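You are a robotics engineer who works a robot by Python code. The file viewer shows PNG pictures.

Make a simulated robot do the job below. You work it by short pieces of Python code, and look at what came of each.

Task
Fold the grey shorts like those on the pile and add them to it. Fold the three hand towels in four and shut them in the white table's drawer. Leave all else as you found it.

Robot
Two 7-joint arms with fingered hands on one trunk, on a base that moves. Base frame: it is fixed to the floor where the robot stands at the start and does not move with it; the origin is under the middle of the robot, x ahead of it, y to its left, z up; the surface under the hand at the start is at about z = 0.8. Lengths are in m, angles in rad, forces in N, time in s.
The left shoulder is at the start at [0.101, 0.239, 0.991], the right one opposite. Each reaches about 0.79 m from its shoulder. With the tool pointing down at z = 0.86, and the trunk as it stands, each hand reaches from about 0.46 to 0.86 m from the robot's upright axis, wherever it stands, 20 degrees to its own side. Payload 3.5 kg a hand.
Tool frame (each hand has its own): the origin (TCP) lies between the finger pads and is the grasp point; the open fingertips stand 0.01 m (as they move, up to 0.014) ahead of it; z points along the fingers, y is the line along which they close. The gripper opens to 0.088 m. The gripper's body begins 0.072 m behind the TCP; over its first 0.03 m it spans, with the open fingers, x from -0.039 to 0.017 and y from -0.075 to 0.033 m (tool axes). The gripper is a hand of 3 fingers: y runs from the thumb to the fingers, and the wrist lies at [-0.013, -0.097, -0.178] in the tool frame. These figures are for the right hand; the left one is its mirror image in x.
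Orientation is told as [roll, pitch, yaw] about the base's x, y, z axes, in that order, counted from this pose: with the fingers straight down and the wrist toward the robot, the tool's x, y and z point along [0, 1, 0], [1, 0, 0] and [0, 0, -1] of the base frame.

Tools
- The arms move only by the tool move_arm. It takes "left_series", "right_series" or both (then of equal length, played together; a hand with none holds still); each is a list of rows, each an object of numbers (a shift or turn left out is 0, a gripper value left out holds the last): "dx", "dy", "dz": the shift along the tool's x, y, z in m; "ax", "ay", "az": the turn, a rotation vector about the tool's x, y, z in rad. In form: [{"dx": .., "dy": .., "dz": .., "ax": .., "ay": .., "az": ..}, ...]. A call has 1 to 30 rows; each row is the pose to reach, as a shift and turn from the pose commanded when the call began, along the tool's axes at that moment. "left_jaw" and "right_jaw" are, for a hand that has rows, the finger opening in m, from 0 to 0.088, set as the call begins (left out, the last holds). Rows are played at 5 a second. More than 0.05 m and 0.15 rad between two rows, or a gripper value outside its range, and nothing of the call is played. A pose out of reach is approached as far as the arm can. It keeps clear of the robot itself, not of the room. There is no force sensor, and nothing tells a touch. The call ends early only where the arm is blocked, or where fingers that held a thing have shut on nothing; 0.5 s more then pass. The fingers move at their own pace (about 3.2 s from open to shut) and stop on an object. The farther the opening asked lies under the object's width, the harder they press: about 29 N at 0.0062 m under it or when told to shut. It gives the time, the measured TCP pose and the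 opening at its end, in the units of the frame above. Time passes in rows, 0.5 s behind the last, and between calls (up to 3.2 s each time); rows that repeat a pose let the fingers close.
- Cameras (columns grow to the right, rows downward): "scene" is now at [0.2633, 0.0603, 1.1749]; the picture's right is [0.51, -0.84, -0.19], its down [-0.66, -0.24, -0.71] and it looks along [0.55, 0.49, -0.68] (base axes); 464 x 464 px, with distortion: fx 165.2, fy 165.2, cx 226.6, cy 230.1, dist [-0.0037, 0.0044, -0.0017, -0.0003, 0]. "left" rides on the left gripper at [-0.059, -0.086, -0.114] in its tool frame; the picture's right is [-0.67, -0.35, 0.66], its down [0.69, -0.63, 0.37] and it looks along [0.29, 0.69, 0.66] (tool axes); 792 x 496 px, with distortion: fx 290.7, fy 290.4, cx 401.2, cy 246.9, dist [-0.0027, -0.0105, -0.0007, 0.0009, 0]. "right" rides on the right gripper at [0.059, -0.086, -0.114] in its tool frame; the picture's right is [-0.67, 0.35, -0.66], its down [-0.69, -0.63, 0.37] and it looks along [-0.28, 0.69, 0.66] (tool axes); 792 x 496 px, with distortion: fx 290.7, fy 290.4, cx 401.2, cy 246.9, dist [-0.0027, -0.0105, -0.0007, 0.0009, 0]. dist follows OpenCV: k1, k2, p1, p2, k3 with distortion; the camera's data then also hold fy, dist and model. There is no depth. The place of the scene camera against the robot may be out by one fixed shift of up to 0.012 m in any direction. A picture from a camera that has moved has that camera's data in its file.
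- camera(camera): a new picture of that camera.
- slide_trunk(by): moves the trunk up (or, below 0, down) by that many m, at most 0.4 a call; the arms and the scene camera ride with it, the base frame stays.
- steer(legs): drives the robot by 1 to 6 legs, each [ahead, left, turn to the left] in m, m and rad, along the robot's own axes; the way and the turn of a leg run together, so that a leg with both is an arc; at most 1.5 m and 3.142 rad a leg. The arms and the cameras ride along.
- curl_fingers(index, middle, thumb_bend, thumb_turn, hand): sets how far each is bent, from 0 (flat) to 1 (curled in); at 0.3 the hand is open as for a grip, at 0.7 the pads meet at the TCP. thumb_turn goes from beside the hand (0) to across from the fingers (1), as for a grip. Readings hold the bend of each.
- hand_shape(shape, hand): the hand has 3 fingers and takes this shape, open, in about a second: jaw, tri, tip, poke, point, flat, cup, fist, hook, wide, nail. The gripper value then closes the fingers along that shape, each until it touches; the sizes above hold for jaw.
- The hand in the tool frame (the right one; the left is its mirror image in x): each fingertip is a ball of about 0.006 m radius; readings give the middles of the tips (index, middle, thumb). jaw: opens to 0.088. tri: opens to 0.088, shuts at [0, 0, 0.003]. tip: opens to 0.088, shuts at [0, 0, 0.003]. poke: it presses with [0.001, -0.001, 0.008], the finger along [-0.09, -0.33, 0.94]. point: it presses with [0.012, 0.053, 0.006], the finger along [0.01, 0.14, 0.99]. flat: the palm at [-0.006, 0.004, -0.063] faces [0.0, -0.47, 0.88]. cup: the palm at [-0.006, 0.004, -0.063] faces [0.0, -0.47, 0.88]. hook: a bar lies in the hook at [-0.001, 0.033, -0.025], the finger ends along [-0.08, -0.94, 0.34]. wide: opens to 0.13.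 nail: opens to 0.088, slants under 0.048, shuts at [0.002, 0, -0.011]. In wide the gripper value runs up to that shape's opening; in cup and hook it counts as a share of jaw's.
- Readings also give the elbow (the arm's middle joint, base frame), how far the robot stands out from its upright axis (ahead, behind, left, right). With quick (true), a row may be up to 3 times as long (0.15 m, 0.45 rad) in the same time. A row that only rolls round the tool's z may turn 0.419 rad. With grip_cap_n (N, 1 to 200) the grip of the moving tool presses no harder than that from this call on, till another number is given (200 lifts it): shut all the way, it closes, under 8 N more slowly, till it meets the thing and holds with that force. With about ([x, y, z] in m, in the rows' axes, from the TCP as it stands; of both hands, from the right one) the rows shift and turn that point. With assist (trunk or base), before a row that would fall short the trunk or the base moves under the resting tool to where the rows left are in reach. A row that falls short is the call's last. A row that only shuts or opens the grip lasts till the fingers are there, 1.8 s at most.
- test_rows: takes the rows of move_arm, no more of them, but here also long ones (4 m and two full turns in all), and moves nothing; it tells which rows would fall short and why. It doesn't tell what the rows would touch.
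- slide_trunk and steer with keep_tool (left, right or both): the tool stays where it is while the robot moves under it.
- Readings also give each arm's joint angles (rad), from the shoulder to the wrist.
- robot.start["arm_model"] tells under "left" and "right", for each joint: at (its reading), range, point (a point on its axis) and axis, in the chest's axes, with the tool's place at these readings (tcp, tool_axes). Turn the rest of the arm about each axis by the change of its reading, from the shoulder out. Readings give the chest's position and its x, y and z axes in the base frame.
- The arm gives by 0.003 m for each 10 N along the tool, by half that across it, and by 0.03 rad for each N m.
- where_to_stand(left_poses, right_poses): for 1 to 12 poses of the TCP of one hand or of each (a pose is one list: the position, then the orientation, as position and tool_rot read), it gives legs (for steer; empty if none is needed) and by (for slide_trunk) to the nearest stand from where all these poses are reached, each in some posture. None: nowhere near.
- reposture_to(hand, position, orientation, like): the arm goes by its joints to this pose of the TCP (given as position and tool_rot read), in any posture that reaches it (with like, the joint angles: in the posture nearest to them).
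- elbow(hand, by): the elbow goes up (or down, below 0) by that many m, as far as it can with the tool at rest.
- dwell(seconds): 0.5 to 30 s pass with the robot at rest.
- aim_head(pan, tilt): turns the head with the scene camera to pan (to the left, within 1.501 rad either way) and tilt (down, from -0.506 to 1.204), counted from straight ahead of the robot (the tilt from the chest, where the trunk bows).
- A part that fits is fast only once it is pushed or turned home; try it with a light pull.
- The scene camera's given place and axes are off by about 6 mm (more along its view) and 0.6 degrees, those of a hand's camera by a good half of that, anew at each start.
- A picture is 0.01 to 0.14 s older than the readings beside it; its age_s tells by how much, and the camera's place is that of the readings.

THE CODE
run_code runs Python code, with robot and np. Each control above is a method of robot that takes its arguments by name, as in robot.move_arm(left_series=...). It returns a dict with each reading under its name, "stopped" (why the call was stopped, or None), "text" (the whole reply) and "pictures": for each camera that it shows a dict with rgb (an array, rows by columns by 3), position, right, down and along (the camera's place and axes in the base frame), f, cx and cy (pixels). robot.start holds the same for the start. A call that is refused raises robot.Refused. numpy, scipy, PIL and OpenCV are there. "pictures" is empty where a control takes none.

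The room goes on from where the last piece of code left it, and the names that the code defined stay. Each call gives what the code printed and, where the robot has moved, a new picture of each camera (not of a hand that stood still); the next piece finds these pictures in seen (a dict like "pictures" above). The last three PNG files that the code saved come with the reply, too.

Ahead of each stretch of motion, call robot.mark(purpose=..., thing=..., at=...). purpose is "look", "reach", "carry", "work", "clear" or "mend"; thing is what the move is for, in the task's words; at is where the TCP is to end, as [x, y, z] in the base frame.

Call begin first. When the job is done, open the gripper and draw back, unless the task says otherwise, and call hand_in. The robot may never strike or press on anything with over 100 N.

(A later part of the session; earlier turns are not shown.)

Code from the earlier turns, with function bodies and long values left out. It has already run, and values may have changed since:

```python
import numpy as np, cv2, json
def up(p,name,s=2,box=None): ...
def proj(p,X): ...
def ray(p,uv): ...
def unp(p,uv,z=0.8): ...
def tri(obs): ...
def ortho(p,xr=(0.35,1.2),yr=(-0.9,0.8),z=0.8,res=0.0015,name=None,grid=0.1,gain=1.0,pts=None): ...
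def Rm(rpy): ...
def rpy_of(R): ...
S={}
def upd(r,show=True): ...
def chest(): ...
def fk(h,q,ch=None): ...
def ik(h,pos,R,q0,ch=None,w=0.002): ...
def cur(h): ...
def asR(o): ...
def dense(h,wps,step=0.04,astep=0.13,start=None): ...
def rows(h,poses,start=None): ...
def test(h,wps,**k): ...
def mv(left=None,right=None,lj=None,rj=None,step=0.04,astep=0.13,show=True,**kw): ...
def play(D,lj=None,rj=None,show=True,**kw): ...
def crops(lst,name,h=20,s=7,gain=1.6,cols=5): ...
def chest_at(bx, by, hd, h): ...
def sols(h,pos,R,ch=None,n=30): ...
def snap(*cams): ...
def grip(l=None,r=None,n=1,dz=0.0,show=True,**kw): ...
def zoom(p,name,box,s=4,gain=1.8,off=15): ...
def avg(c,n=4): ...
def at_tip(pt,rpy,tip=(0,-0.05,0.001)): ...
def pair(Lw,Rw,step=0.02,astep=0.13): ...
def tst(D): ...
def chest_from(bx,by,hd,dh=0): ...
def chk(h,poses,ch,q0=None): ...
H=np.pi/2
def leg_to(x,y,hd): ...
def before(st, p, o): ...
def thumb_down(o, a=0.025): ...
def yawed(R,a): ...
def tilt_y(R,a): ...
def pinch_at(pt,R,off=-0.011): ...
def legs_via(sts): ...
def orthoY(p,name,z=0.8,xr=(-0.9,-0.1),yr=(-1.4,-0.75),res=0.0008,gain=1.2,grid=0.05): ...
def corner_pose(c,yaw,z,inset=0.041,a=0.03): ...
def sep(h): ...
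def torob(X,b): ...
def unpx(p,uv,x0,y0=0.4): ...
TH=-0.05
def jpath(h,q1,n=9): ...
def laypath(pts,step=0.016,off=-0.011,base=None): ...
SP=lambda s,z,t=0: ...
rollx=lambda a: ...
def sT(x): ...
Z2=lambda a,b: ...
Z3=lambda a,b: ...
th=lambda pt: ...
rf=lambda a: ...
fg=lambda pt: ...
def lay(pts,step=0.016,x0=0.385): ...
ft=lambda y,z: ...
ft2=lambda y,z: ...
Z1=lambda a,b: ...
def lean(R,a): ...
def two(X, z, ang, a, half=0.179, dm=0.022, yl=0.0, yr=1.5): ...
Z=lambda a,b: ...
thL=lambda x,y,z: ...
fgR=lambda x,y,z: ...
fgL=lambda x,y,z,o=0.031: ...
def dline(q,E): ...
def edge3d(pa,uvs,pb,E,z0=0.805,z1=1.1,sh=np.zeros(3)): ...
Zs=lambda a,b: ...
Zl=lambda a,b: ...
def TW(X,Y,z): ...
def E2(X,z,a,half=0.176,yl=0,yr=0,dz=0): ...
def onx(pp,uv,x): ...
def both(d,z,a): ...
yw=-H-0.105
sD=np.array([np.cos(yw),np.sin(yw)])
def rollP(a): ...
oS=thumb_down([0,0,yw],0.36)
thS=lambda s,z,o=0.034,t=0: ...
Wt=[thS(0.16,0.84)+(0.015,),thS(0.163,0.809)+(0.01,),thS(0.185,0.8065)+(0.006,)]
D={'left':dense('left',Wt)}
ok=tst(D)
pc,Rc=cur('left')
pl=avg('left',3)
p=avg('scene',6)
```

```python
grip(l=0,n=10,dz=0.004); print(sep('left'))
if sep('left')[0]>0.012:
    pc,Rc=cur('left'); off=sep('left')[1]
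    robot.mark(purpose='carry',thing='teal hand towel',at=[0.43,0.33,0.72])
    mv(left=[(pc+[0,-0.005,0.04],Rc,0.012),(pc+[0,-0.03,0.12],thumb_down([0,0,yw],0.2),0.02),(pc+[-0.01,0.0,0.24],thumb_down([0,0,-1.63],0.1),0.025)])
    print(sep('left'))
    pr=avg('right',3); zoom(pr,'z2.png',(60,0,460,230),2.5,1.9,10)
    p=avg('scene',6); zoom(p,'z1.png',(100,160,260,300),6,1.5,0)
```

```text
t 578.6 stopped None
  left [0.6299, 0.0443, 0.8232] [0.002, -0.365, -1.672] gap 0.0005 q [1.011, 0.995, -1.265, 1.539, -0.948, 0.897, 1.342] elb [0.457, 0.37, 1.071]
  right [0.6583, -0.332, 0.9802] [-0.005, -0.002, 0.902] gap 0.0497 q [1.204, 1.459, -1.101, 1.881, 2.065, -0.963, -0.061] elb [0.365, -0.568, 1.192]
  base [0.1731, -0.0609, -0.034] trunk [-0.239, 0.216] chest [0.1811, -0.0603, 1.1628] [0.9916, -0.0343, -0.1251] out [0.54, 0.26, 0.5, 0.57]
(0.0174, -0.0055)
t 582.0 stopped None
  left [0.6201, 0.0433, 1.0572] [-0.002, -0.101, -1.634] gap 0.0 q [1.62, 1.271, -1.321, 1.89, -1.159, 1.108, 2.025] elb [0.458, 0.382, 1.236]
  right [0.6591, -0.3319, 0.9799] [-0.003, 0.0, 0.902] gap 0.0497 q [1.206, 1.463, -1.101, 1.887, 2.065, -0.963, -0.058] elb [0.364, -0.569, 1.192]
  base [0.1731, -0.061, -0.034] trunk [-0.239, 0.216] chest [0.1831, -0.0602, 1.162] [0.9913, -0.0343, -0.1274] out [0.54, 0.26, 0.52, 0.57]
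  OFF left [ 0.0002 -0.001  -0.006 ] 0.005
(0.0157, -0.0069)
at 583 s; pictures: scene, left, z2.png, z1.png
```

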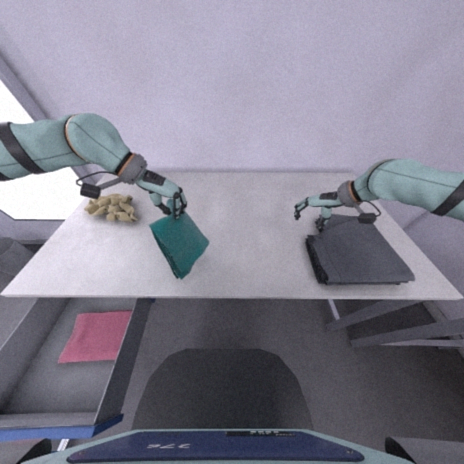

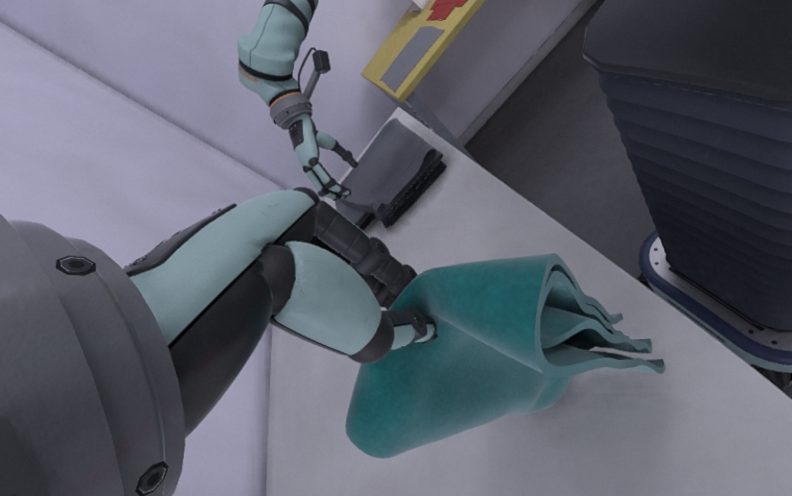

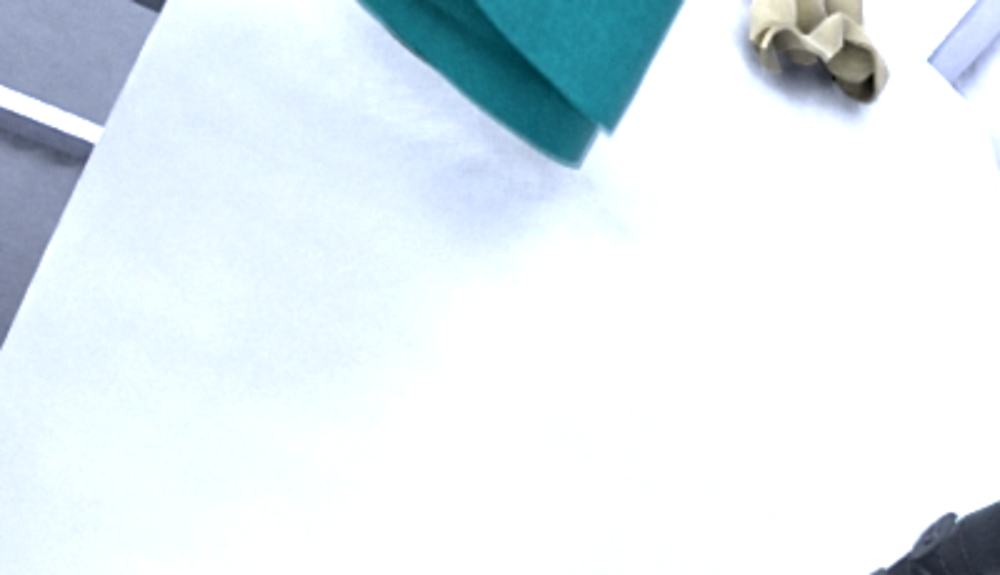

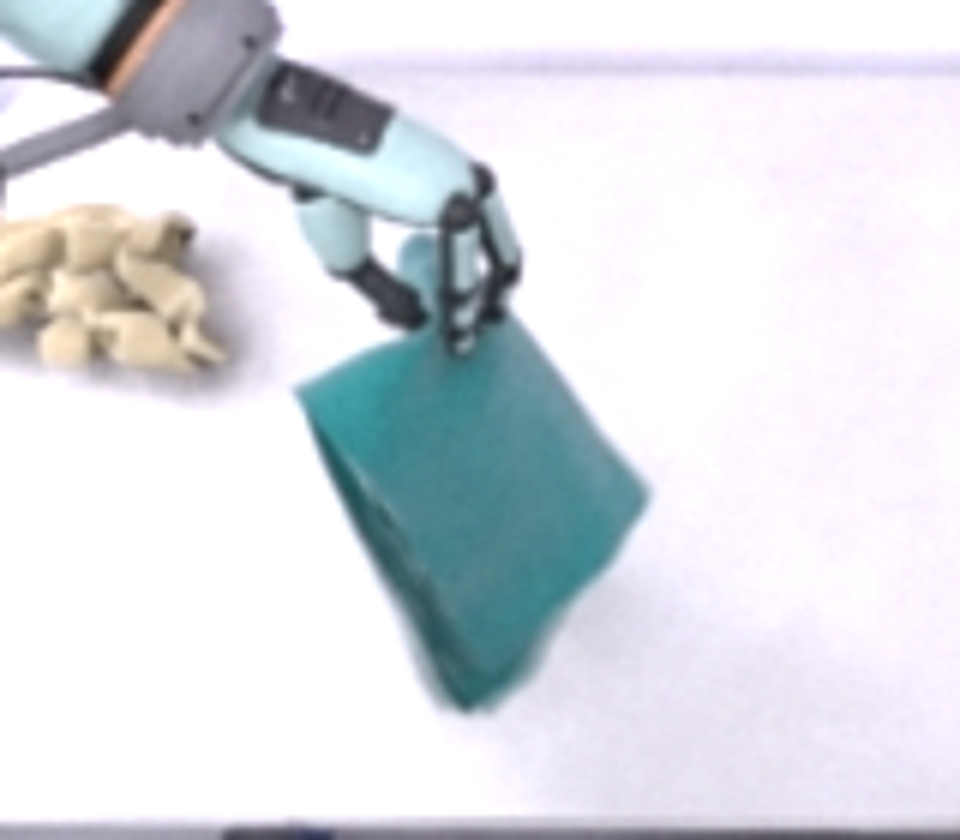

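```python
pr=avg('right',4);pl=avg('left',4);p=avg('scene',10)
zoom(pl,'z1.png',(500,230,700,430),5,2.2,10)
zoom(p,'z2.png',(140,200,220,290),11,1.8,5)
zoom(pr,'z3.png',(180,0,360,90),5.5,2.2,10)
print(pl['position'],pr['position'])
```

```text
[0.5677 0.1443 1.1638] [ 0.5585 -0.3626  1.0932]
at 586 s; pictures: z1.png, z2.png, z3.png
```

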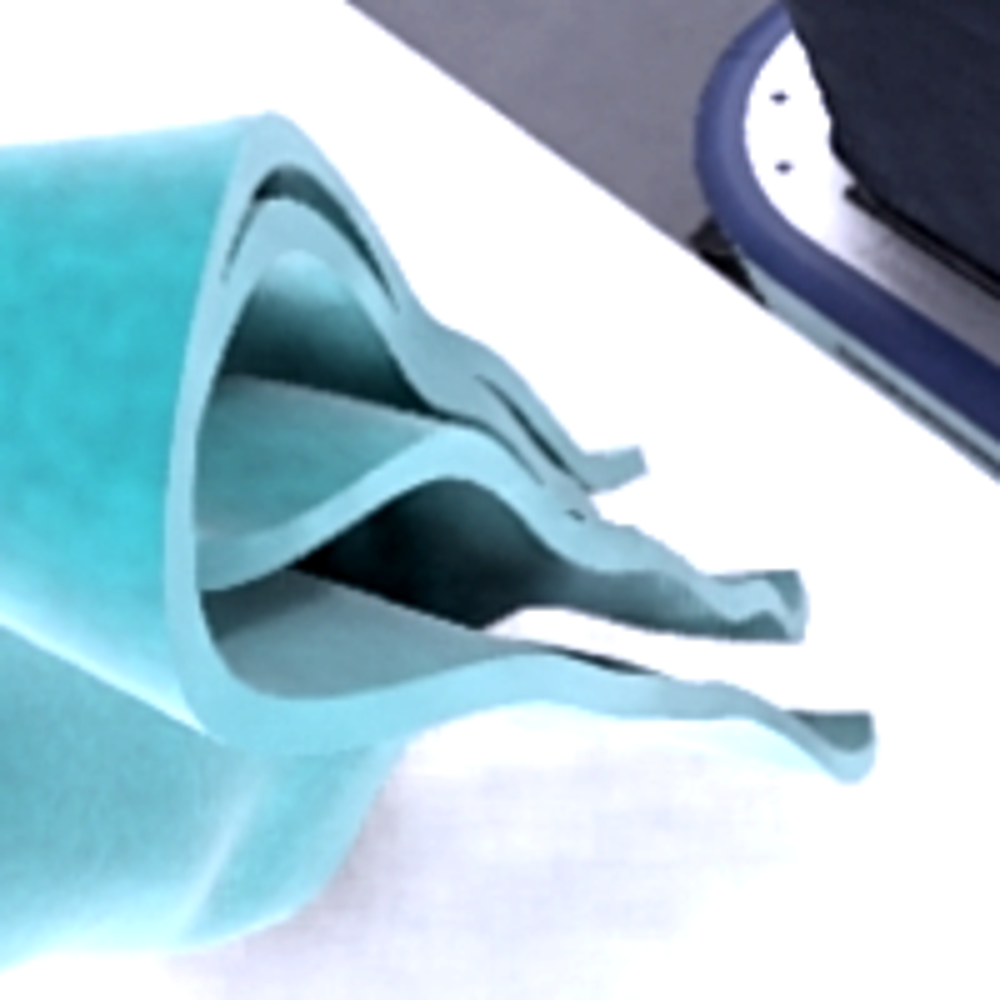

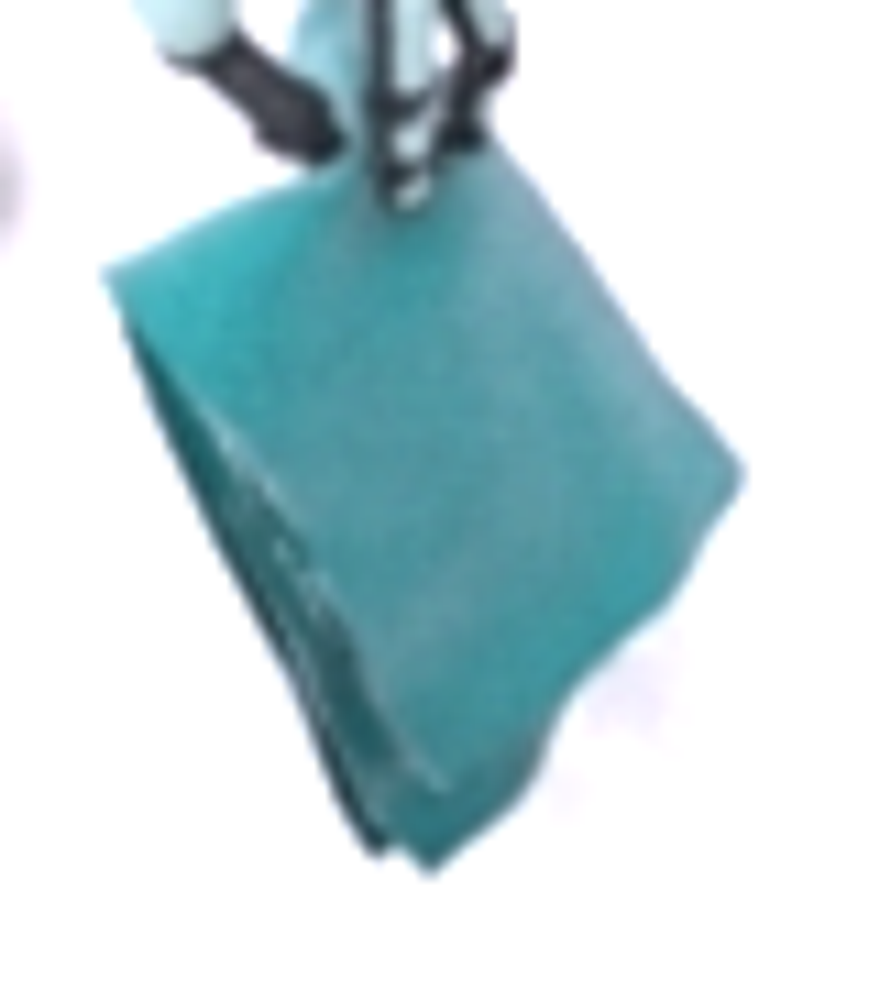

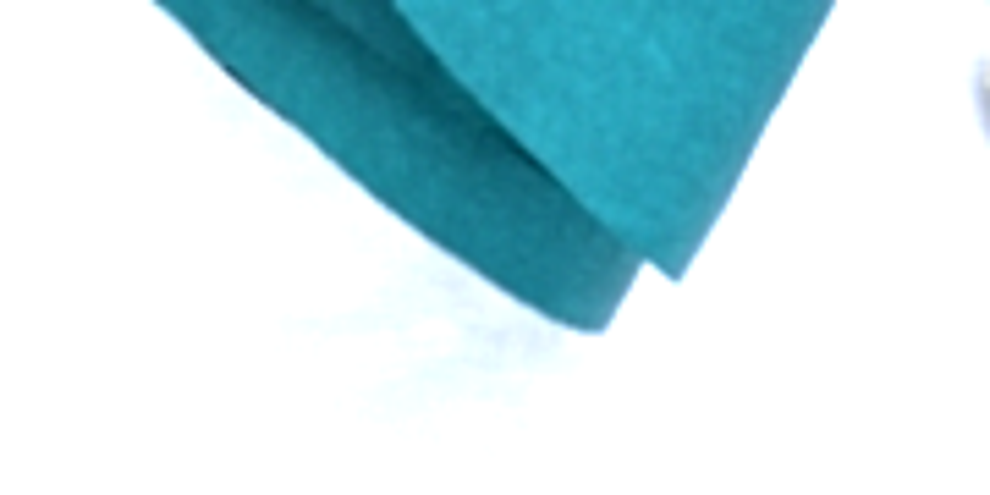

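```python
Zl=lambda a,b:(500+a/5-.5,230+b/5-.5); Zs=lambda a,b:(140+a/11-.5,200+b/11-.5); Zr=lambda a,b:(180+a/5.5-.5,b/5.5-.5)
print('top near',tri([(pl,Zl(642,460)),(p,Zs(450,788))]))
print('inner bottom near',tri([(pl,Zl(803,605)),(p,Zs(430,877))]))
print('outer bottom near',tri([(pl,Zl(865,750)),(p,Zs(378,857))]))
print('fold near',tri([(pl,Zl(270,113)),(p,Zs(103,270))]))
print('top far',tri([(pr,Zr(679,282)),(p,Zs(745,472))]))
X=tri([(pr,Zr(679,282)),(p,Zs(745,472))])[0]
dd=np.ravel(ray(pr,Zr(603,333)));o=np.array(pr['position']);print('bottom far',[ (o+dd*(y-o[1])/dd[1]).round(3) for y in (X[1],X[1]+0.02,X[1]+0.04)])
```

```text
top near (array([0.5479, 0.0639, 0.8944]), [0.0007, 0.0007])
inner bottom near (array([0.5454, 0.0798, 0.8433]), [0.0013, 0.0013])
outer bottom near (array([0.5558, 0.0983, 0.8354]), [0.0016, 0.0016])
fold near (array([0.5622, 0.0941, 1.0859]), [0.0029, 0.0029])
top far (array([ 0.662 , -0.0092,  0.8762]), [0.0002, 0.0002])
bottom far [array([ 0.654, -0.009,  0.856]), array([0.659, 0.011, 0.843]), array([0.664, 0.031, 0.829])]
at 586 s; pictures: none, as the robot has not moved
```

```python
off=sep('left')[1]
o0=lambda a,y=TH:thumb_down([0,0,y],a)
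Wt=[pinch_at([0.55,0.22,1.055],o0(-0.1,-0.8),off)+(0.035,),pinch_at([0.47,0.335,1.03],o0(-0.3),off)+(0.035,),pinch_at([0.46,0.335,0.95],o0(-0.3),off)+(0.025,),pinch_at([0.57,0.33,0.945],o0(0.0),off)+(0.025,),pinch_at([0.645,0.326,0.90],o0(0.1),off)+(0.02,),pinch_at([0.68,0.324,0.85],o0(0.2),off)+(0.02,)]
D={'left':dense('left',Wt)};print(len(D['left']),tst({'left':D['left'][:30]}))
chk('left',[w[:2] for w in Wt],chest())
print(sols('left',Wt[1][0],Wt[1][1],chest(),12)[:5])
```

```text
31 True
  left [0.555 0.215 1.054] err 0.000 0.00 marg 0.20 [ 1.57  1.92 -1.34  2.31 -1.53  1.05  2.81] elb [0.28 0.46 1.27]
  left [0.477 0.335 1.028] err 0.000 0.00 marg 0.05 [ 2.67  2.49 -2.31  2.38 -2.33  1.94  2.95] elb [0.19 0.46 1.13]
  left [0.467 0.335 0.948] err 0.017 0.07 marg 0.05 [ 2.56  2.52 -2.49  2.32 -2.32  1.66  2.95] elb [0.17 0.45 1.13]
  left [0.577 0.33  0.945] err 0.053 0.12 marg 0.05 [ 2.6   2.52 -2.52  2.18 -2.14  1.2   2.95] elb [0.18 0.45 1.13]
  left [0.652 0.326 0.901] err 0.000 0.00 marg 0.05 [ 2.    1.64 -2.52  2.03  0.45 -0.45  1.81] elb [0.36 0.44 1.27]
  left [0.687 0.324 0.851] err 0.000 0.00 marg 0.39 [ 1.57  1.52 -2.18  1.89  0.03 -0.51  2.22] elb [0.39 0.43 1.22]
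[(0.13, [2.62, 0.41, 2.28, 2.38, -1.43, -1.02, -1.77], [0.44, 0.14, 1.42]), (0.08, [-0.0, 1.12, 0.7, 2.35, -2.79, 2.58, 2.57], [0.24, 0.46, 1.04])]
at 586 s; pictures: scene
```

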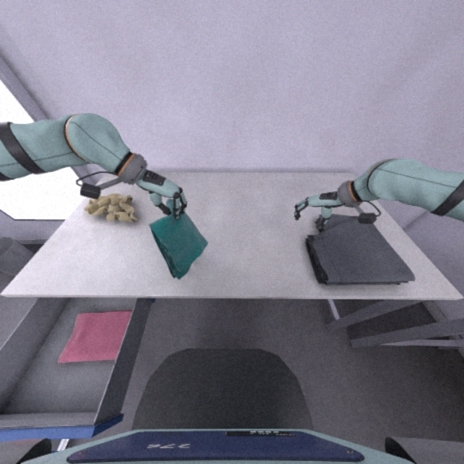

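```python
oD=thumb_down([0,0,-H+TH],0.0)
keyp=[([0.62,0.15,1.055],o0(0.35,-1.0)),([0.60,0.25,1.05],o0(0.35,-0.4)),([0.53,0.32,1.04],o0(0.0,-0.1)),([0.47,0.335,1.02],o0(-0.35)),([0.465,0.335,0.95],o0(-0.35)),([0.57,0.33,0.945],o0(0)),([0.68,0.324,0.85],o0(0.2)),([0.55,0.33,0.90],o0(0.6)),([0.47,0.33,0.83],o0(1.0)),([0.505,0.33,0.81],o0(1.0)),([0.56,0.33,0.95],o0(0.5,-0.3)),([0.60,0.28,1.15],o0(0.1,-0.9)),([0.52,0.2,1.25],oD),([0.43,0.19,1.16],oD),([0.43,0.35,1.14],oD),([0.43,0.43,1.05],tilt_y(oD,0.0)),([0.435,0.51,0.89],tilt_y(oD,0.2)),([0.43,0.42,0.85],tilt_y(oD,0.4)),([0.425,0.33,0.72],tilt_y(oD,0.5))]
for bx in (0.173,0.11):
    print(bx); chk('left',keyp,chest_from(bx,-0.061,-0.034),np.array([1.2,1.2,-0.9,1.9,1.5,-1.3,0.5]))
```

```text
0.173
  left [0.62  0.15  1.055] err 0.000 0.00 marg 0.37 [ 0.46  1.26 -0.04  2.14  2.02 -1.15  0.06] elb [0.34 0.45 1.08]
  left [0.6  0.25 1.05] err 0.000 0.00 marg 0.16 [ 0.02  1.15  0.44  2.35  1.59 -1.33  0.65] elb [0.25 0.46 1.04]
  left [0.53 0.32 1.04] err 0.000 0.00 marg 0.15 [-0.29  1.32  0.75  2.37  1.86 -1.66  1.  ] elb [0.2  0.47 1.11]
  left [0.47  0.335 1.02 ] err 0.000 0.00 marg 0.19 [-0.5   1.44  0.85  2.32  2.15 -1.87  1.11] elb [0.19 0.48 1.15]
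  left [0.465 0.335 0.95 ] err 0.000 0.00 marg 0.15 [-0.45  1.3   0.6   2.36  1.88 -1.77  1.04] elb [0.18 0.47 1.11]
  left [0.57  0.33  0.945] err 0.000 0.00 marg 0.26 [-0.12  1.12  0.36  2.26  1.48 -1.58  0.9 ] elb [0.22 0.45 1.04]
  left [0.68  0.324 0.85 ] err 0.000 0.00 marg 0.63 [ 0.12  0.81  0.07  1.88  0.98 -1.17  0.56] elb [0.27 0.39 0.95]
  left [0.55 0.33 0.9 ] err 0.000 0.00 marg 0.19 [-0.5   0.6   0.37  2.32  0.87 -0.61  0.21] elb [0.09 0.35 0.95]
  left [0.47 0.33 0.83] err 0.000 0.00 marg 0.41 [-0.74  0.57  0.07  1.98  0.27  0.61 -0.01] elb [0.02 0.33 0.99]
  left [0.505 0.33  0.81 ] err 0.000 0.00 marg 0.54 [-0.61  0.56  0.04  1.89  0.28  0.57 -0.01] elb [0.05 0.33 0.96]
  left [0.56 0.33 0.95] err 0.000 0.00 marg 0.26 [-0.8   1.34  0.49  2.25  0.89 -0.19  0.53] elb [0.14 0.47 1.15]
  left [0.6  0.28 1.15] err 0.000 0.00 marg 0.18 [-0.43  1.88  0.82  1.81  2.68 -1.28 -0.22] elb [0.27 0.46 1.26]
  left [0.52 0.2  1.25] err 0.052 0.24 marg 0.05 [-1.1   2.07  1.83  1.95  2.81 -1.58 -0.23] elb [0.31 0.43 1.29]
  left [0.43 0.19 1.16] err 0.039 0.12 marg 0.05 [-1.1   1.8   1.67  2.35  2.81 -1.39 -0.36] elb [0.24 0.46 1.27]
  left [0.43 0.35 1.14] err 0.060 0.21 marg 0.05 [-1.08  1.51  1.41  2.13  2.81 -1.72 -0.7 ] elb [0.16 0.47 1.22]
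  left [0.43 0.43 1.05] err 0.031 0.13 marg 0.05 [-0.89  1.43  1.05  1.88  2.81 -1.93 -0.93] elb [0.15 0.47 1.19]
  left [0.435 0.51  0.89 ] err 0.000 0.00 marg 0.36 [-0.46  1.35  0.47  1.53  2.5  -1.97 -1.23] elb [0.18 0.47 1.12]
  left [0.43 0.42 0.85] err 0.000 0.00 marg 0.51 [-0.47  1.23  0.38  2.    2.06 -1.77 -0.9 ] elb [0.16 0.46 1.08]
  left [0.425 0.33  0.72 ] err 0.000 0.00 marg 0.48 [-0.25  0.86 -0.06  2.04  1.47 -1.75 -0.74] elb [0.17 0.41 0.97]
0.11
  left [0.62  0.15  1.055] err 0.000 0.00 marg 0.61 [ 0.72  1.26 -0.31  1.9   2.06 -1.1  -0.07] elb [0.32 0.44 1.1 ]
  left [0.6  0.25 1.05] err 0.000 0.00 marg 0.36 [ 0.24  1.28  0.16  2.15  1.52 -1.16  0.6 ] elb [0.24 0.46 1.08]
  left [0.53 0.32 1.04] err 0.000 0.00 marg 0.34 [-0.05  1.49  0.43  2.18  1.78 -1.5   0.96] elb [0.19 0.48 1.14]
  left [0.47  0.335 1.02 ] err 0.000 0.00 marg 0.38 [-0.2   1.62  0.49  2.13  2.1  -1.72  1.05] elb [0.19 0.48 1.18]
  left [0.465 0.335 0.95 ] err 0.000 0.00 marg 0.34 [-0.16  1.49  0.29  2.18  1.86 -1.63  1.02] elb [0.18 0.48 1.14]
  left [0.57  0.33  0.945] err 0.000 0.00 marg 0.46 [ 0.13  1.24  0.1   2.06  1.45 -1.46  0.9 ] elb [0.22 0.46 1.06]
  left [0.68  0.324 0.85 ] err 0.000 0.00 marg 0.87 [ 0.35  0.9  -0.13  1.64  0.99 -1.05  0.57] elb [0.27 0.4  0.98]
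  left [0.55 0.33 0.9 ] err 0.000 0.00 marg 0.33 [-0.28  0.69  0.28  2.19  0.76 -0.67  0.38] elb [0.09 0.38 0.94]
  left [0.47 0.33 0.83] err 0.000 0.00 marg 0.58 [-0.55  0.55  0.09  1.93  0.29  0.44  0.06] elb [0.   0.33 0.95]
  left [0.505 0.33  0.81 ] err 0.000 0.00 marg 0.70 [-0.43  0.54  0.05  1.81  0.28  0.43  0.05] elb [0.04 0.33 0.93]
  left [0.56 0.33 0.95] err 0.000 0.00 marg 0.41 [-0.44  1.44  0.23  2.1   0.92 -0.25  0.59] elb [0.14 0.48 1.13]
  left [0.6  0.28 1.15] err 0.000 0.00 marg 0.05 [-0.85  2.12  1.09  1.53  2.81 -1.21 -0.42] elb [0.26 0.43 1.29]
  left [0.52 0.2  1.25] err 0.040 0.24 marg 0.05 [-1.1   2.21  1.79  1.72  2.81 -1.65 -0.3 ] elb [0.28 0.41 1.3 ]
  left [0.43 0.19 1.16] err 0.027 0.11 marg 0.05 [-1.1   1.95  1.62  2.15  2.81 -1.42 -0.42] elb [0.22 0.45 1.28]
  left [0.43 0.35 1.14] err 0.049 0.19 marg 0.05 [-0.41  1.59  0.88  1.96  2.81 -1.87 -0.54] elb [0.16 0.48 1.19]
  left [0.43 0.43 1.05] err 0.027 0.12 marg 0.05 [-0.36  1.49  0.67  1.71  2.81 -2.06 -0.78] elb [0.15 0.48 1.15]
  left [0.435 0.51  0.89 ] err 0.000 0.00 marg 0.39 [-0.04  1.27  0.3   1.36  2.47 -2.21 -1.04] elb [0.18 0.47 1.07]
  left [0.43 0.42 0.85] err 0.000 0.00 marg 0.68 [-0.11  1.13  0.25  1.84  2.09 -2.05 -0.76] elb [0.16 0.45 1.03]
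  left [0.425 0.33  0.72 ] err 0.000 0.00 marg 0.65 [-0.04  0.78 -0.07  1.87  1.51 -1.9  -0.72] elb [0.16 0.39 0.94]
at 586 s; pictures: none, as the robot has not moved
```

```python
Wt=[pinch_at(a,b,off)+(st,) for a,b,st in [([0.62,0.15,1.06],o0(0.45,-1.0),0.035),([0.60,0.25,1.055],o0(0.45,-0.4),0.035),([0.53,0.32,1.045],o0(0.0,-0.1),0.035),([0.465,0.335,1.02],o0(-0.35),0.03),([0.46,0.335,0.95],o0(-0.35),0.025)]]
D={'left':dense('left',Wt)};ok=tst(D);print(len(D['left']),ok)
if ok:
    robot.mark(purpose='mend',thing='teal hand towel',at=[0.68,0.324,0.85])
    play(D);print(sep('left'))
    Wt=[pinch_at(a,b,off)+(st,) for a,b,st in [([0.57,0.33,0.945],o0(0.0),0.025),([0.64,0.326,0.905],o0(0.1),0.02),([0.675,0.324,0.855],o0(0.2),0.018)]]
    D={'left':dense('left',Wt)};ok=tst(D);print(len(D['left']),ok)
    if ok: play(D)
    p=avg('scene',6); ortho(p,(0.40,0.80),(0.15,0.55),0.81,0.0005,'o1.png',grid=0.05,gain=1.5)
```

```text
22 True
t 591.8 stopped None
  left [0.4658, 0.3352, 0.9493] [0.005, 0.351, -0.049] gap 0.0 q [-0.264, 1.117, 0.564, 2.382, -2.608, 2.098, 2.866] elb [0.19, 0.458, 1.047]
  right [0.6589, -0.3314, 0.9802] [-0.005, 0.0, 0.902] gap 0.0497 q [1.204, 1.457, -1.103, 1.88, 2.065, -0.963, -0.061] elb [0.365, -0.568, 1.192]
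  base [0.1731, -0.061, -0.034] trunk [-0.239, 0.216] chest [0.1812, -0.0595, 1.1631] [0.9916, -0.0344, -0.125] out [0.54, 0.26, 0.59, 0.57]
(0.0143, -0.0081)
14 True
t 595.1 stopped None
  left [0.6821, 0.3242, 0.8564] [-0.002, -0.195, -0.047] gap 0.0 q [0.143, 0.716, 0.148, 1.902, -2.861, 1.285, 2.936] elb [0.277, 0.376, 0.934]
  right [0.6589, -0.3316, 0.98] [-0.003, 0.0, 0.902] gap 0.0497 q [1.206, 1.461, -1.101, 1.883, 2.065, -0.963, -0.059] elb [0.364, -0.569, 1.192]
  base [0.1731, -0.061, -0.034] trunk [-0.239, 0.216] chest [0.1821, -0.0598, 1.1623] [0.9914, -0.0343, -0.1264] out [0.54, 0.26, 0.51, 0.57]
at 595 s; pictures: scene, left, o1.png
```

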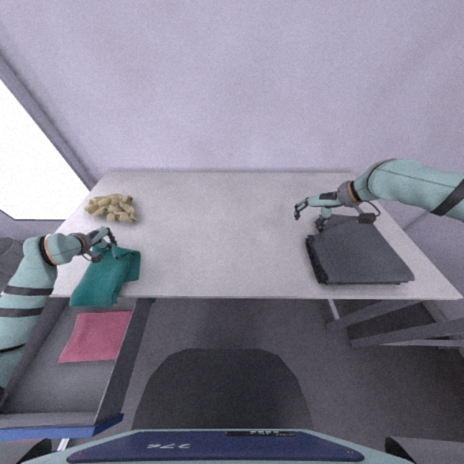

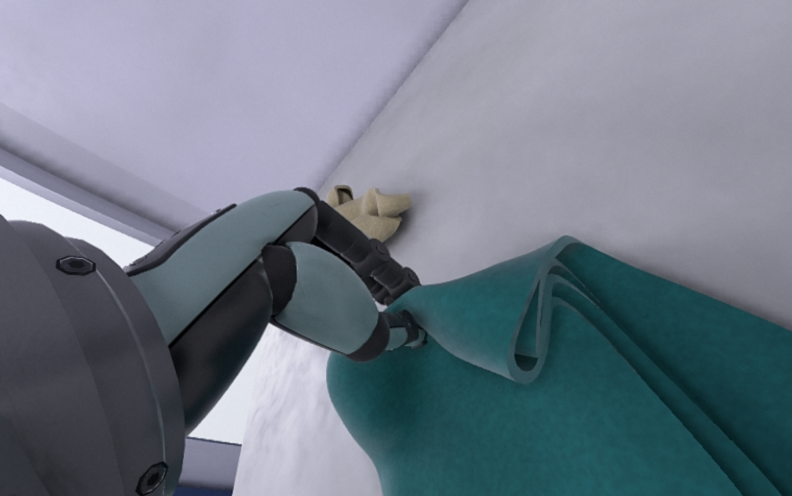

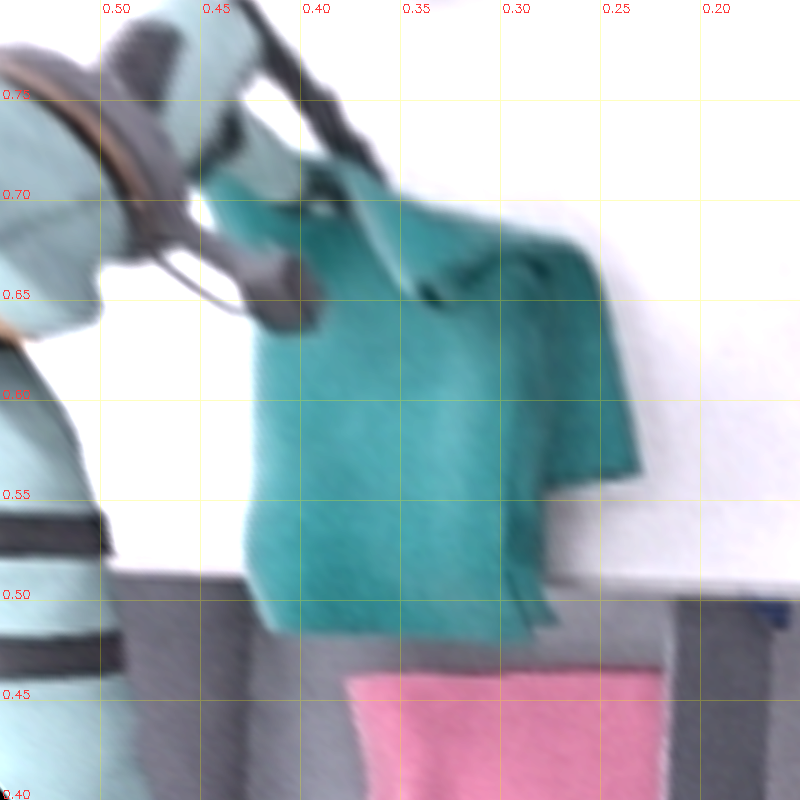

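```python
Wt=[pinch_at([0.668,0.324,0.845],o0(0.2),off)+(0.003,),pinch_at([0.665,0.324,0.87],o0(0.2),off)+(0.009,),([0.64,0.33,0.96],o0(0.3,-0.2),0.025)]
D={'left':dense('left',Wt)};ok=tst(D);print(len(D['left']),ok)
if ok:
    robot.mark(purpose='clear',thing='teal hand towel',at=[0.64,0.33,0.96])
    play(D,lj=0.05)
    p=avg('scene',6); ortho(p,(0.40,0.80),(0.15,0.55),0.81,0.0005,'o1.png',grid=0.05,gain=1.5)
qn=chk('left',[([0.47,0.345,0.93],o0(0.75))],chest(),np.array([-0.6,0.6,0.1,2.0,0.3,0.3,0]))
jpath('left',qn)
```

```text
12 True
t 598.0 stopped None
  left [0.6395, 0.3297, 0.96] [0.003, -0.305, -0.206] gap 0.0497 q [0.03, 0.862, 0.393, 2.129, -2.56, 1.368, 2.81] elb [0.246, 0.414, 0.969]
  right [0.6586, -0.3314, 0.9802] [-0.005, 0.0, 0.902] gap 0.0497 q [1.206, 1.459, -1.101, 1.881, 2.066, -0.965, -0.059] elb [0.365, -0.568, 1.192]
  base [0.1731, -0.061, -0.034] trunk [-0.239, 0.216] chest [0.1816, -0.0596, 1.162] [0.9914, -0.0344, -0.1262] out [0.54, 0.26, 0.55, 0.57]
  left [0.47  0.345 0.93 ] err 0.000 0.00 marg 0.11 [-0.93  0.7   0.43  2.4   0.59 -0.02  0.29] elb [-0.    0.36  1.06]
   [0.64 0.33 0.96] z [ 0.3 -0.1 -1. ] elb [0.25 0.41 0.97] wr [0.5  0.37 1.1 ]
   [0.6  0.28 0.95] z [ 0.3 -0.2 -0.9] elb [0.21 0.41 0.97] wr [0.47 0.37 1.08]
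   [0.57 0.25 0.96] z [ 0.4 -0.4 -0.8] elb [0.18 0.41 0.97] wr [0.45 0.37 1.05]
   [0.55 0.23 0.98] z [ 0.5 -0.5 -0.7] elb [0.14 0.4  0.97] wr [0.42 0.38 1.04]
   [0.54 0.23 1.  ] z [ 0.7 -0.5 -0.5] elb [0.11 0.4  0.98] wr [0.4  0.38 1.02]
   [0.53 0.26 1.01] z [ 0.8 -0.4 -0.5] elb [0.08 0.39 1.  ] wr [0.37 0.38 1.01]
   [0.52 0.29 1.  ] z [ 0.8 -0.3 -0.5] elb [0.05 0.38 1.01] wr [0.34 0.37 1.  ]
   [0.5  0.33 0.97] z [ 0.8 -0.1 -0.6] elb [0.02 0.37 1.03] wr [0.31 0.37 0.99]
   [0.47 0.35 0.93] z [ 0.7 -0.  -0.7] elb [-0.    0.36  1.06] wr [0.28 0.37 0.99]
at 598 s; pictures: scene, left, o1.png
```

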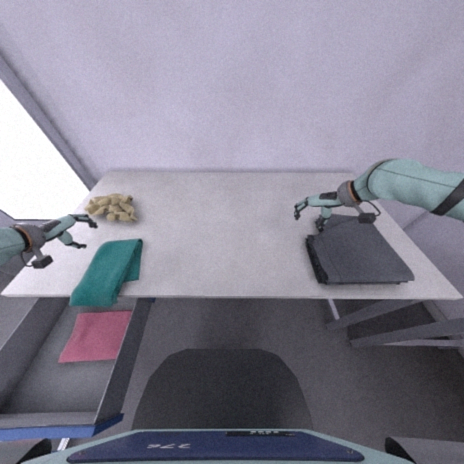

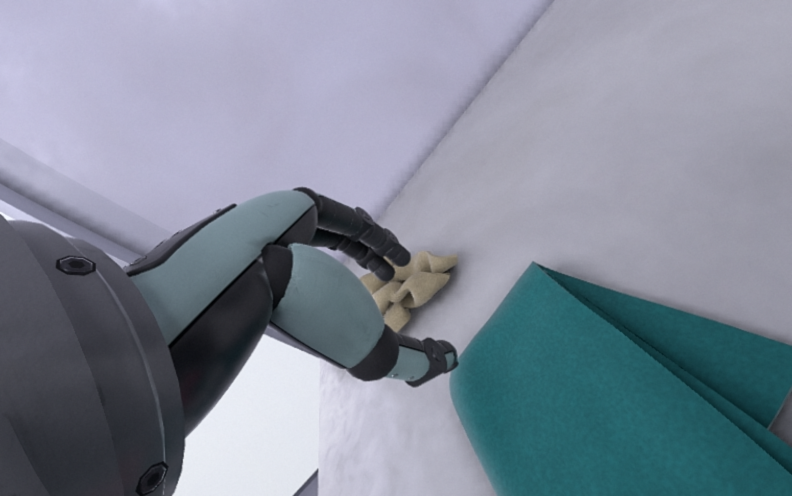

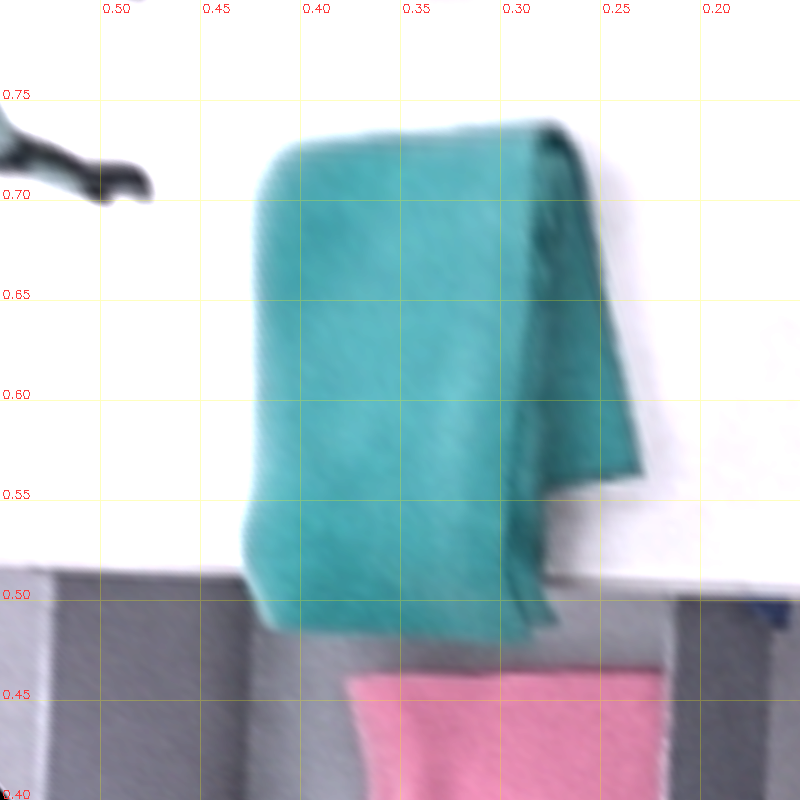

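```python
ps=avg('scene',3); pl=avg('left',3)
zoom(ps,'a.png',(0,0,464,464),2)
zoom(pl,'b.png',(0,0,792,496),1)
print(S.keys())
```

```text
dict_keys(['stopped', 'time_s', 'left_position', 'left_tool_rot', 'left_finger_gap', 'left_shape', 'left_bend', 'left_fingertips', 'left_joint angles', 'left_elbow', 'right_position', 'right_tool_rot', 'right_finger_gap', 'right_shape', 'right_bend', 'right_fingertips', 'right_joint angles', 'right_elbow', 'trunk travel left (down, up)', 'robot x, y, heading', 'stands out', 'chest position', 'chest axes', 'head pan, tilt', 'right hand out of reach, approached as far as the arm can', "right joints allow a turn about the tool's z of", "left joints allow a turn about the tool's z of"])
at 598 s; pictures: a.png, b.png
```

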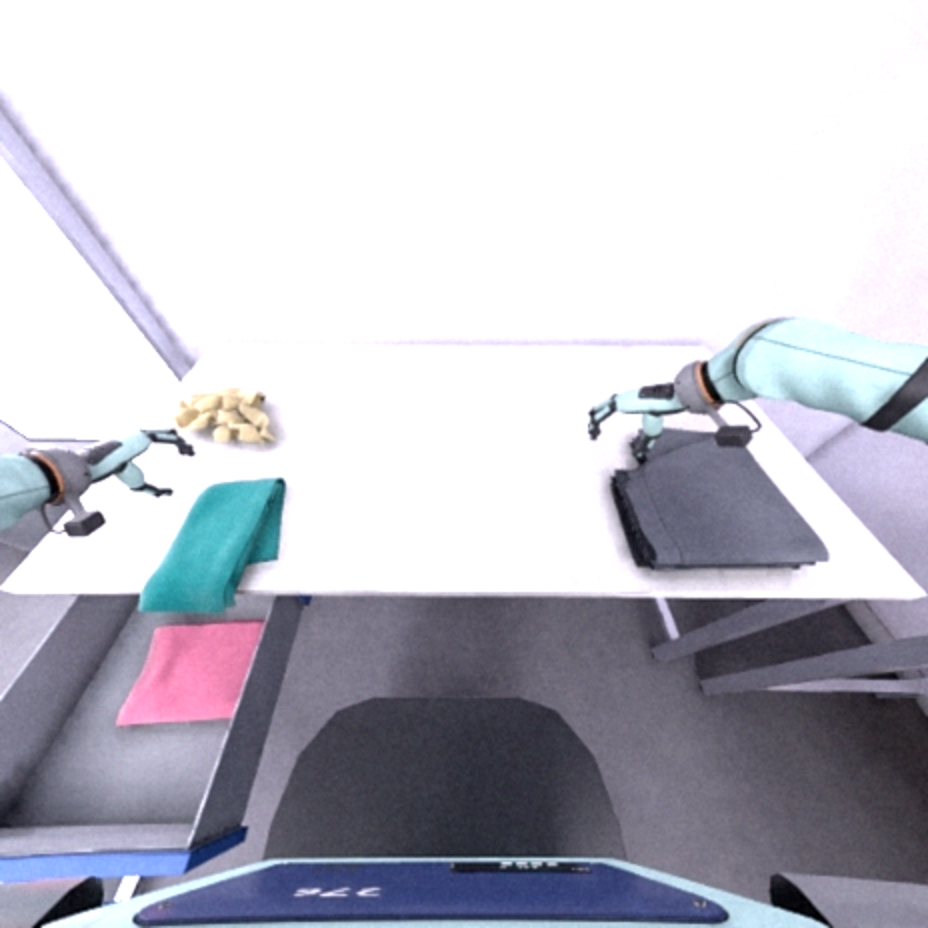

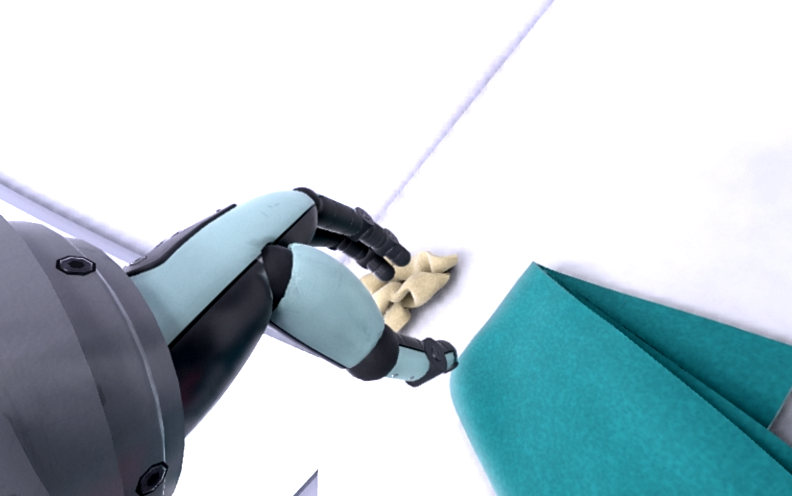

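```python
robot.mark(purpose='reach',thing='teal hand towel',at=[0.503,0.345,0.81])
r=robot.reposture_to(hand='left',position=[0.47,0.345,0.90],orientation=[0,-0.85,TH],like=[-0.93,0.70,0.43,2.40,0.59,-0.02,0.29]) if False else None
print(qn)
for pos,a in [((0.47,0.345,0.93),0.75),((0.47,0.345,0.88),0.9),((0.465,0.345,0.86),1.0)]:
    chk('left',[(pos,o0(a))],chest(),np.array(qn))
q1=chk('left',[((0.47,0.345,0.89),o0(0.9))],chest(),np.array(qn))
jpath('left',q1)
print(Rm([0,-0.9,TH]).round(2),o0(0.9).round(2))
```

```text
[-0.93274756  0.70171851  0.42740704  2.39917757  0.59275762 -0.02293454
  0.29490151]
  left [0.47  0.345 0.93 ] err 0.000 0.00 marg 0.11 [-0.93  0.7   0.43  2.4   0.59 -0.02  0.29] elb [-0.    0.36  1.06]
  left [0.47  0.345 0.88 ] err 0.000 0.00 marg 0.31 [-0.84  0.63  0.23  2.19  0.39  0.33  0.14] elb [0.01 0.34 1.02]
  left [0.465 0.345 0.86 ] err 0.000 0.00 marg 0.35 [-0.8   0.58  0.16  2.06  0.26  0.55  0.09] elb [0.01 0.33 1.  ]
  left [0.47  0.345 0.89 ] err 0.000 0.00 marg 0.30 [-0.86  0.63  0.26  2.22  0.41  0.31  0.16] elb [0.   0.34 1.03]
   [0.64 0.33 0.96] z [ 0.3 -0.1 -1. ] elb [0.25 0.41 0.97] wr [0.5  0.37 1.1 ]
   [0.6  0.28 0.94] z [ 0.3 -0.2 -0.9] elb [0.21 0.41 0.96] wr [0.48 0.37 1.07]
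   [0.57 0.24 0.93] z [ 0.3 -0.4 -0.9] elb [0.18 0.4  0.96] wr [0.46 0.38 1.04]
   [0.55 0.22 0.94] z [ 0.4 -0.5 -0.7] elb [0.15 0.4  0.96] wr [0.43 0.38 1.01]
   [0.53 0.22 0.96] z [ 0.6 -0.6 -0.6] elb [0.12 0.39 0.97] wr [0.41 0.38 0.99]
   [0.52 0.24 0.96] z [ 0.7 -0.5 -0.5] elb [0.09 0.38 0.98] wr [0.37 0.38 0.96]
   [0.52 0.27 0.96] z [ 0.8 -0.4 -0.4] elb [0.06 0.37 0.99] wr [0.34 0.37 0.95]
   [0.5  0.31 0.93] z [ 0.8 -0.2 -0.5] elb [0.03 0.36 1.01] wr [0.31 0.37 0.93]
   [0.47 0.34 0.89] z [ 0.8 -0.  -0.6] elb [0.   0.34 1.03] wr [0.27 0.37 0.92]
[[ 0.05  0.62  0.78]
 [ 1.   -0.03 -0.04]
 [ 0.    0.78 -0.62]] [[ 0.05  0.62  0.78]
 [ 1.   -0.03 -0.04]
 [ 0.    0.78 -0.62]]
at 598 s; pictures: none, as the robot has not moved
```

```python
r=robot.reposture_to(hand='left',position=[0.465,0.345,0.87],orientation=[0,-0.95,TH],like=[-0.83,0.61,0.2,2.14,0.33,0.43,0.12]);upd(r)
ps=avg('scene',3); pl=avg('left',3)
zoom(ps,'a.png',(30,200,200,380),5,1.3,0)
zoom(pl,'b.png',(200,100,792,496),1.8,1.3,0)
```

```text
t 601.6 stopped None
  left [0.4644, 0.3451, 0.8697] [0.005, -0.951, -0.052] gap 0.0497 q [-0.838, 0.599, 0.197, 2.133, 0.319, 0.459, 0.105] elb [0.005, 0.338, 1.017]
  right [0.6588, -0.3317, 0.9799] [-0.003, 0.0, 0.902] gap 0.0497 q [1.206, 1.456, -1.101, 1.876, 2.066, -0.967, -0.061] elb [0.366, -0.568, 1.191]
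  base [0.1731, -0.061, -0.034] trunk [-0.239, 0.216] chest [0.1804, -0.0599, 1.1623] [0.9916, -0.0343, -0.125] out [0.54, 0.26, 0.48, 0.57]
at 602 s; pictures: scene, left, a.png, b.png
```

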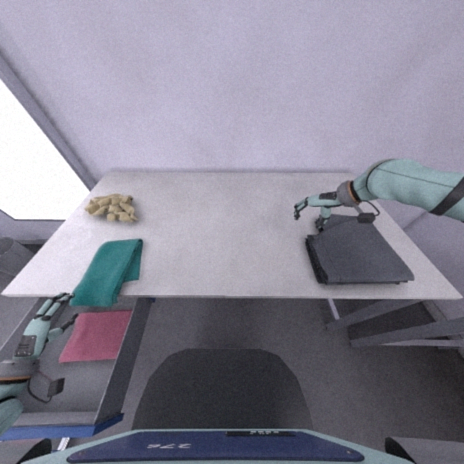

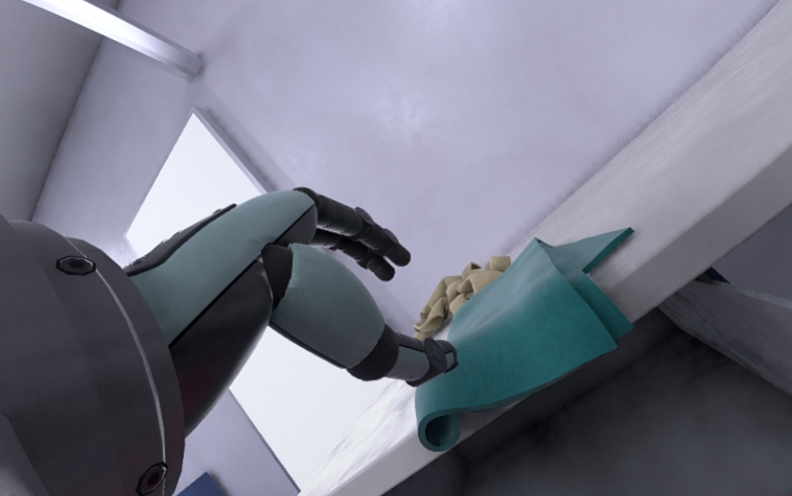

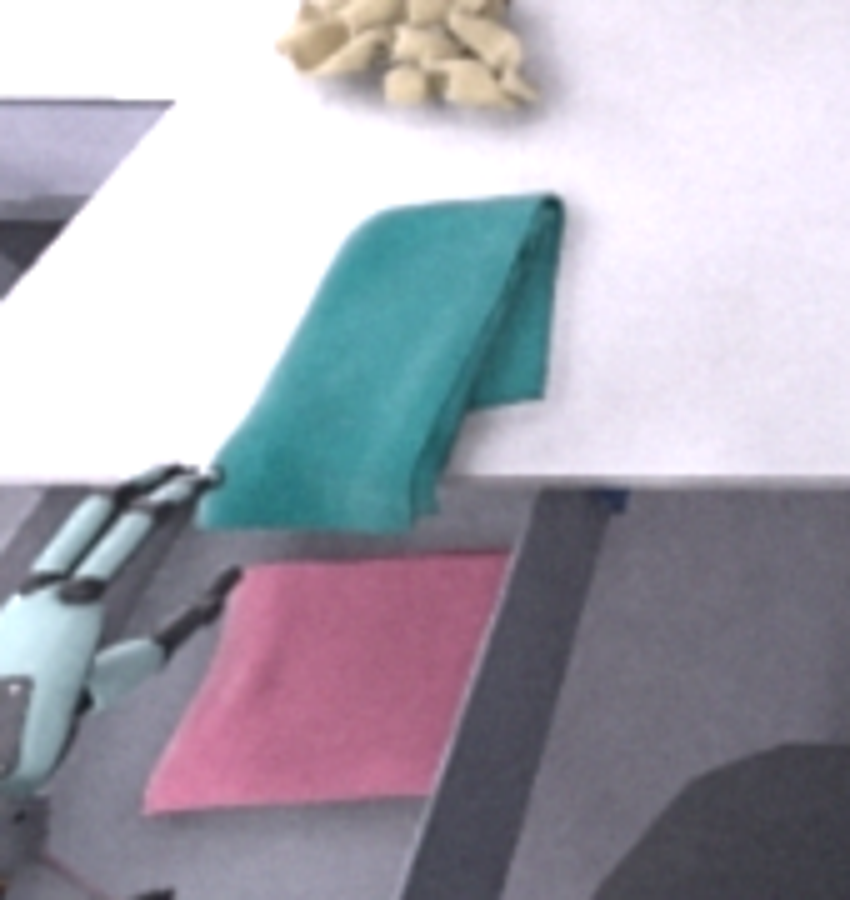

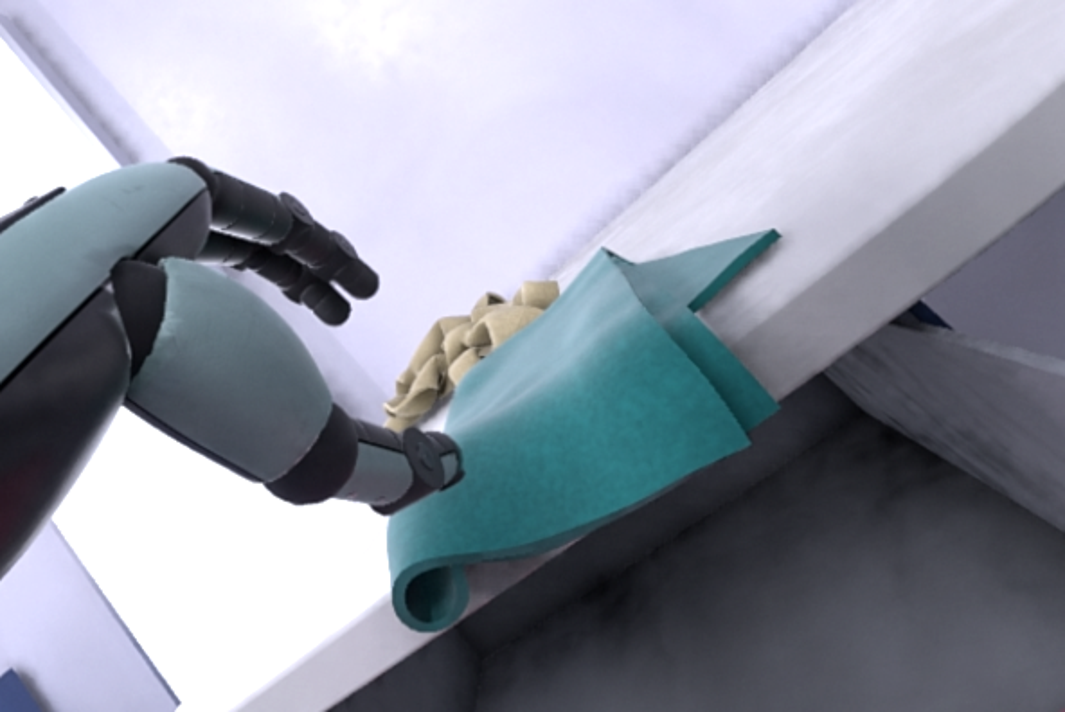

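```python
print(tri([(pl,(616.7,346.7)),(ps,(112,306))]))
print(tri([(pl,(633.3,326.1)),(ps,(117.6,302.8))]))
print(tri([(pl,(425,430)),(ps,(69.5,304.6))]))
print(tri([(pl,(633,230)),(ps,(139,279.6))]))
for uv in [(616.7,346.7),(560,380),(520,398),(480,408),(445,410)]:
    print(uv,[unp(pl,uv,z).round(3) for z in (0.80,0.805,0.81)])
print(pl['position'])
```

```text
(array([0.4825, 0.2928, 0.7897]), [0.0028, 0.0028])
(array([0.4921, 0.2797, 0.7883]), [0.0028, 0.0028])
(array([0.487 , 0.4083, 0.811 ]), [0.0047, 0.0047])
(array([0.5619, 0.2262, 0.8053]), [0.0018, 0.0018])
(616.7, 346.7) [array([[0.457, 0.291, 0.8  ]]), array([[0.447, 0.292, 0.805]]), array([[0.436, 0.292, 0.81 ]])]
(560, 380) [array([[0.462, 0.318, 0.8  ]]), array([[0.451, 0.317, 0.805]]), array([[0.44 , 0.315, 0.81 ]])]
(520, 398) [array([[0.47, 0.34, 0.8 ]]), array([[0.459, 0.337, 0.805]]), array([[0.447, 0.334, 0.81 ]])]
(480, 408) [array([[0.488, 0.368, 0.8  ]]), array([[0.475, 0.362, 0.805]]), array([[0.463, 0.357, 0.81 ]])]
(445, 410) [array([[0.52 , 0.402, 0.8  ]]), array([[0.505, 0.394, 0.805]]), array([[0.49 , 0.386, 0.81 ]])]
[0.3194 0.2946 0.8666]
at 602 s; pictures: none, as the robot has not moved
```

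```python
oE=o0(1.05)
D={'left':dense('left',[((0.468,0.352,0.803),oE,0.025),((0.503,0.352,0.801),oE,0.012)])}
if tst(D):
    play(D,lj=0.06)
pl=avg('left',3)
zoom(pl,'b.png',(300,150,700,496),2.4,1.3,0)
```

```text
t 603.2 stopped None
  left [0.5034, 0.3515, 0.8015] [-0.007, -1.049, -0.049] gap 0.058 q [-0.585, 0.567, 0.059, 1.778, 0.18, 0.714, 0.04] elb [0.06, 0.338, 0.959]
  right [0.6589, -0.3316, 0.9801] [-0.003, 0.0, 0.902] gap 0.0497 q [1.206, 1.456, -1.101, 1.878, 2.066, -0.967, -0.061] elb [0.365, -0.568, 1.191]
  base [0.1731, -0.061, -0.034] trunk [-0.239, 0.216] chest [0.1809, -0.0598, 1.1623] [0.9915, -0.0343, -0.1254] out [0.54, 0.26, 0.49, 0.57]
at 603 s; pictures: scene, left, b.png
```

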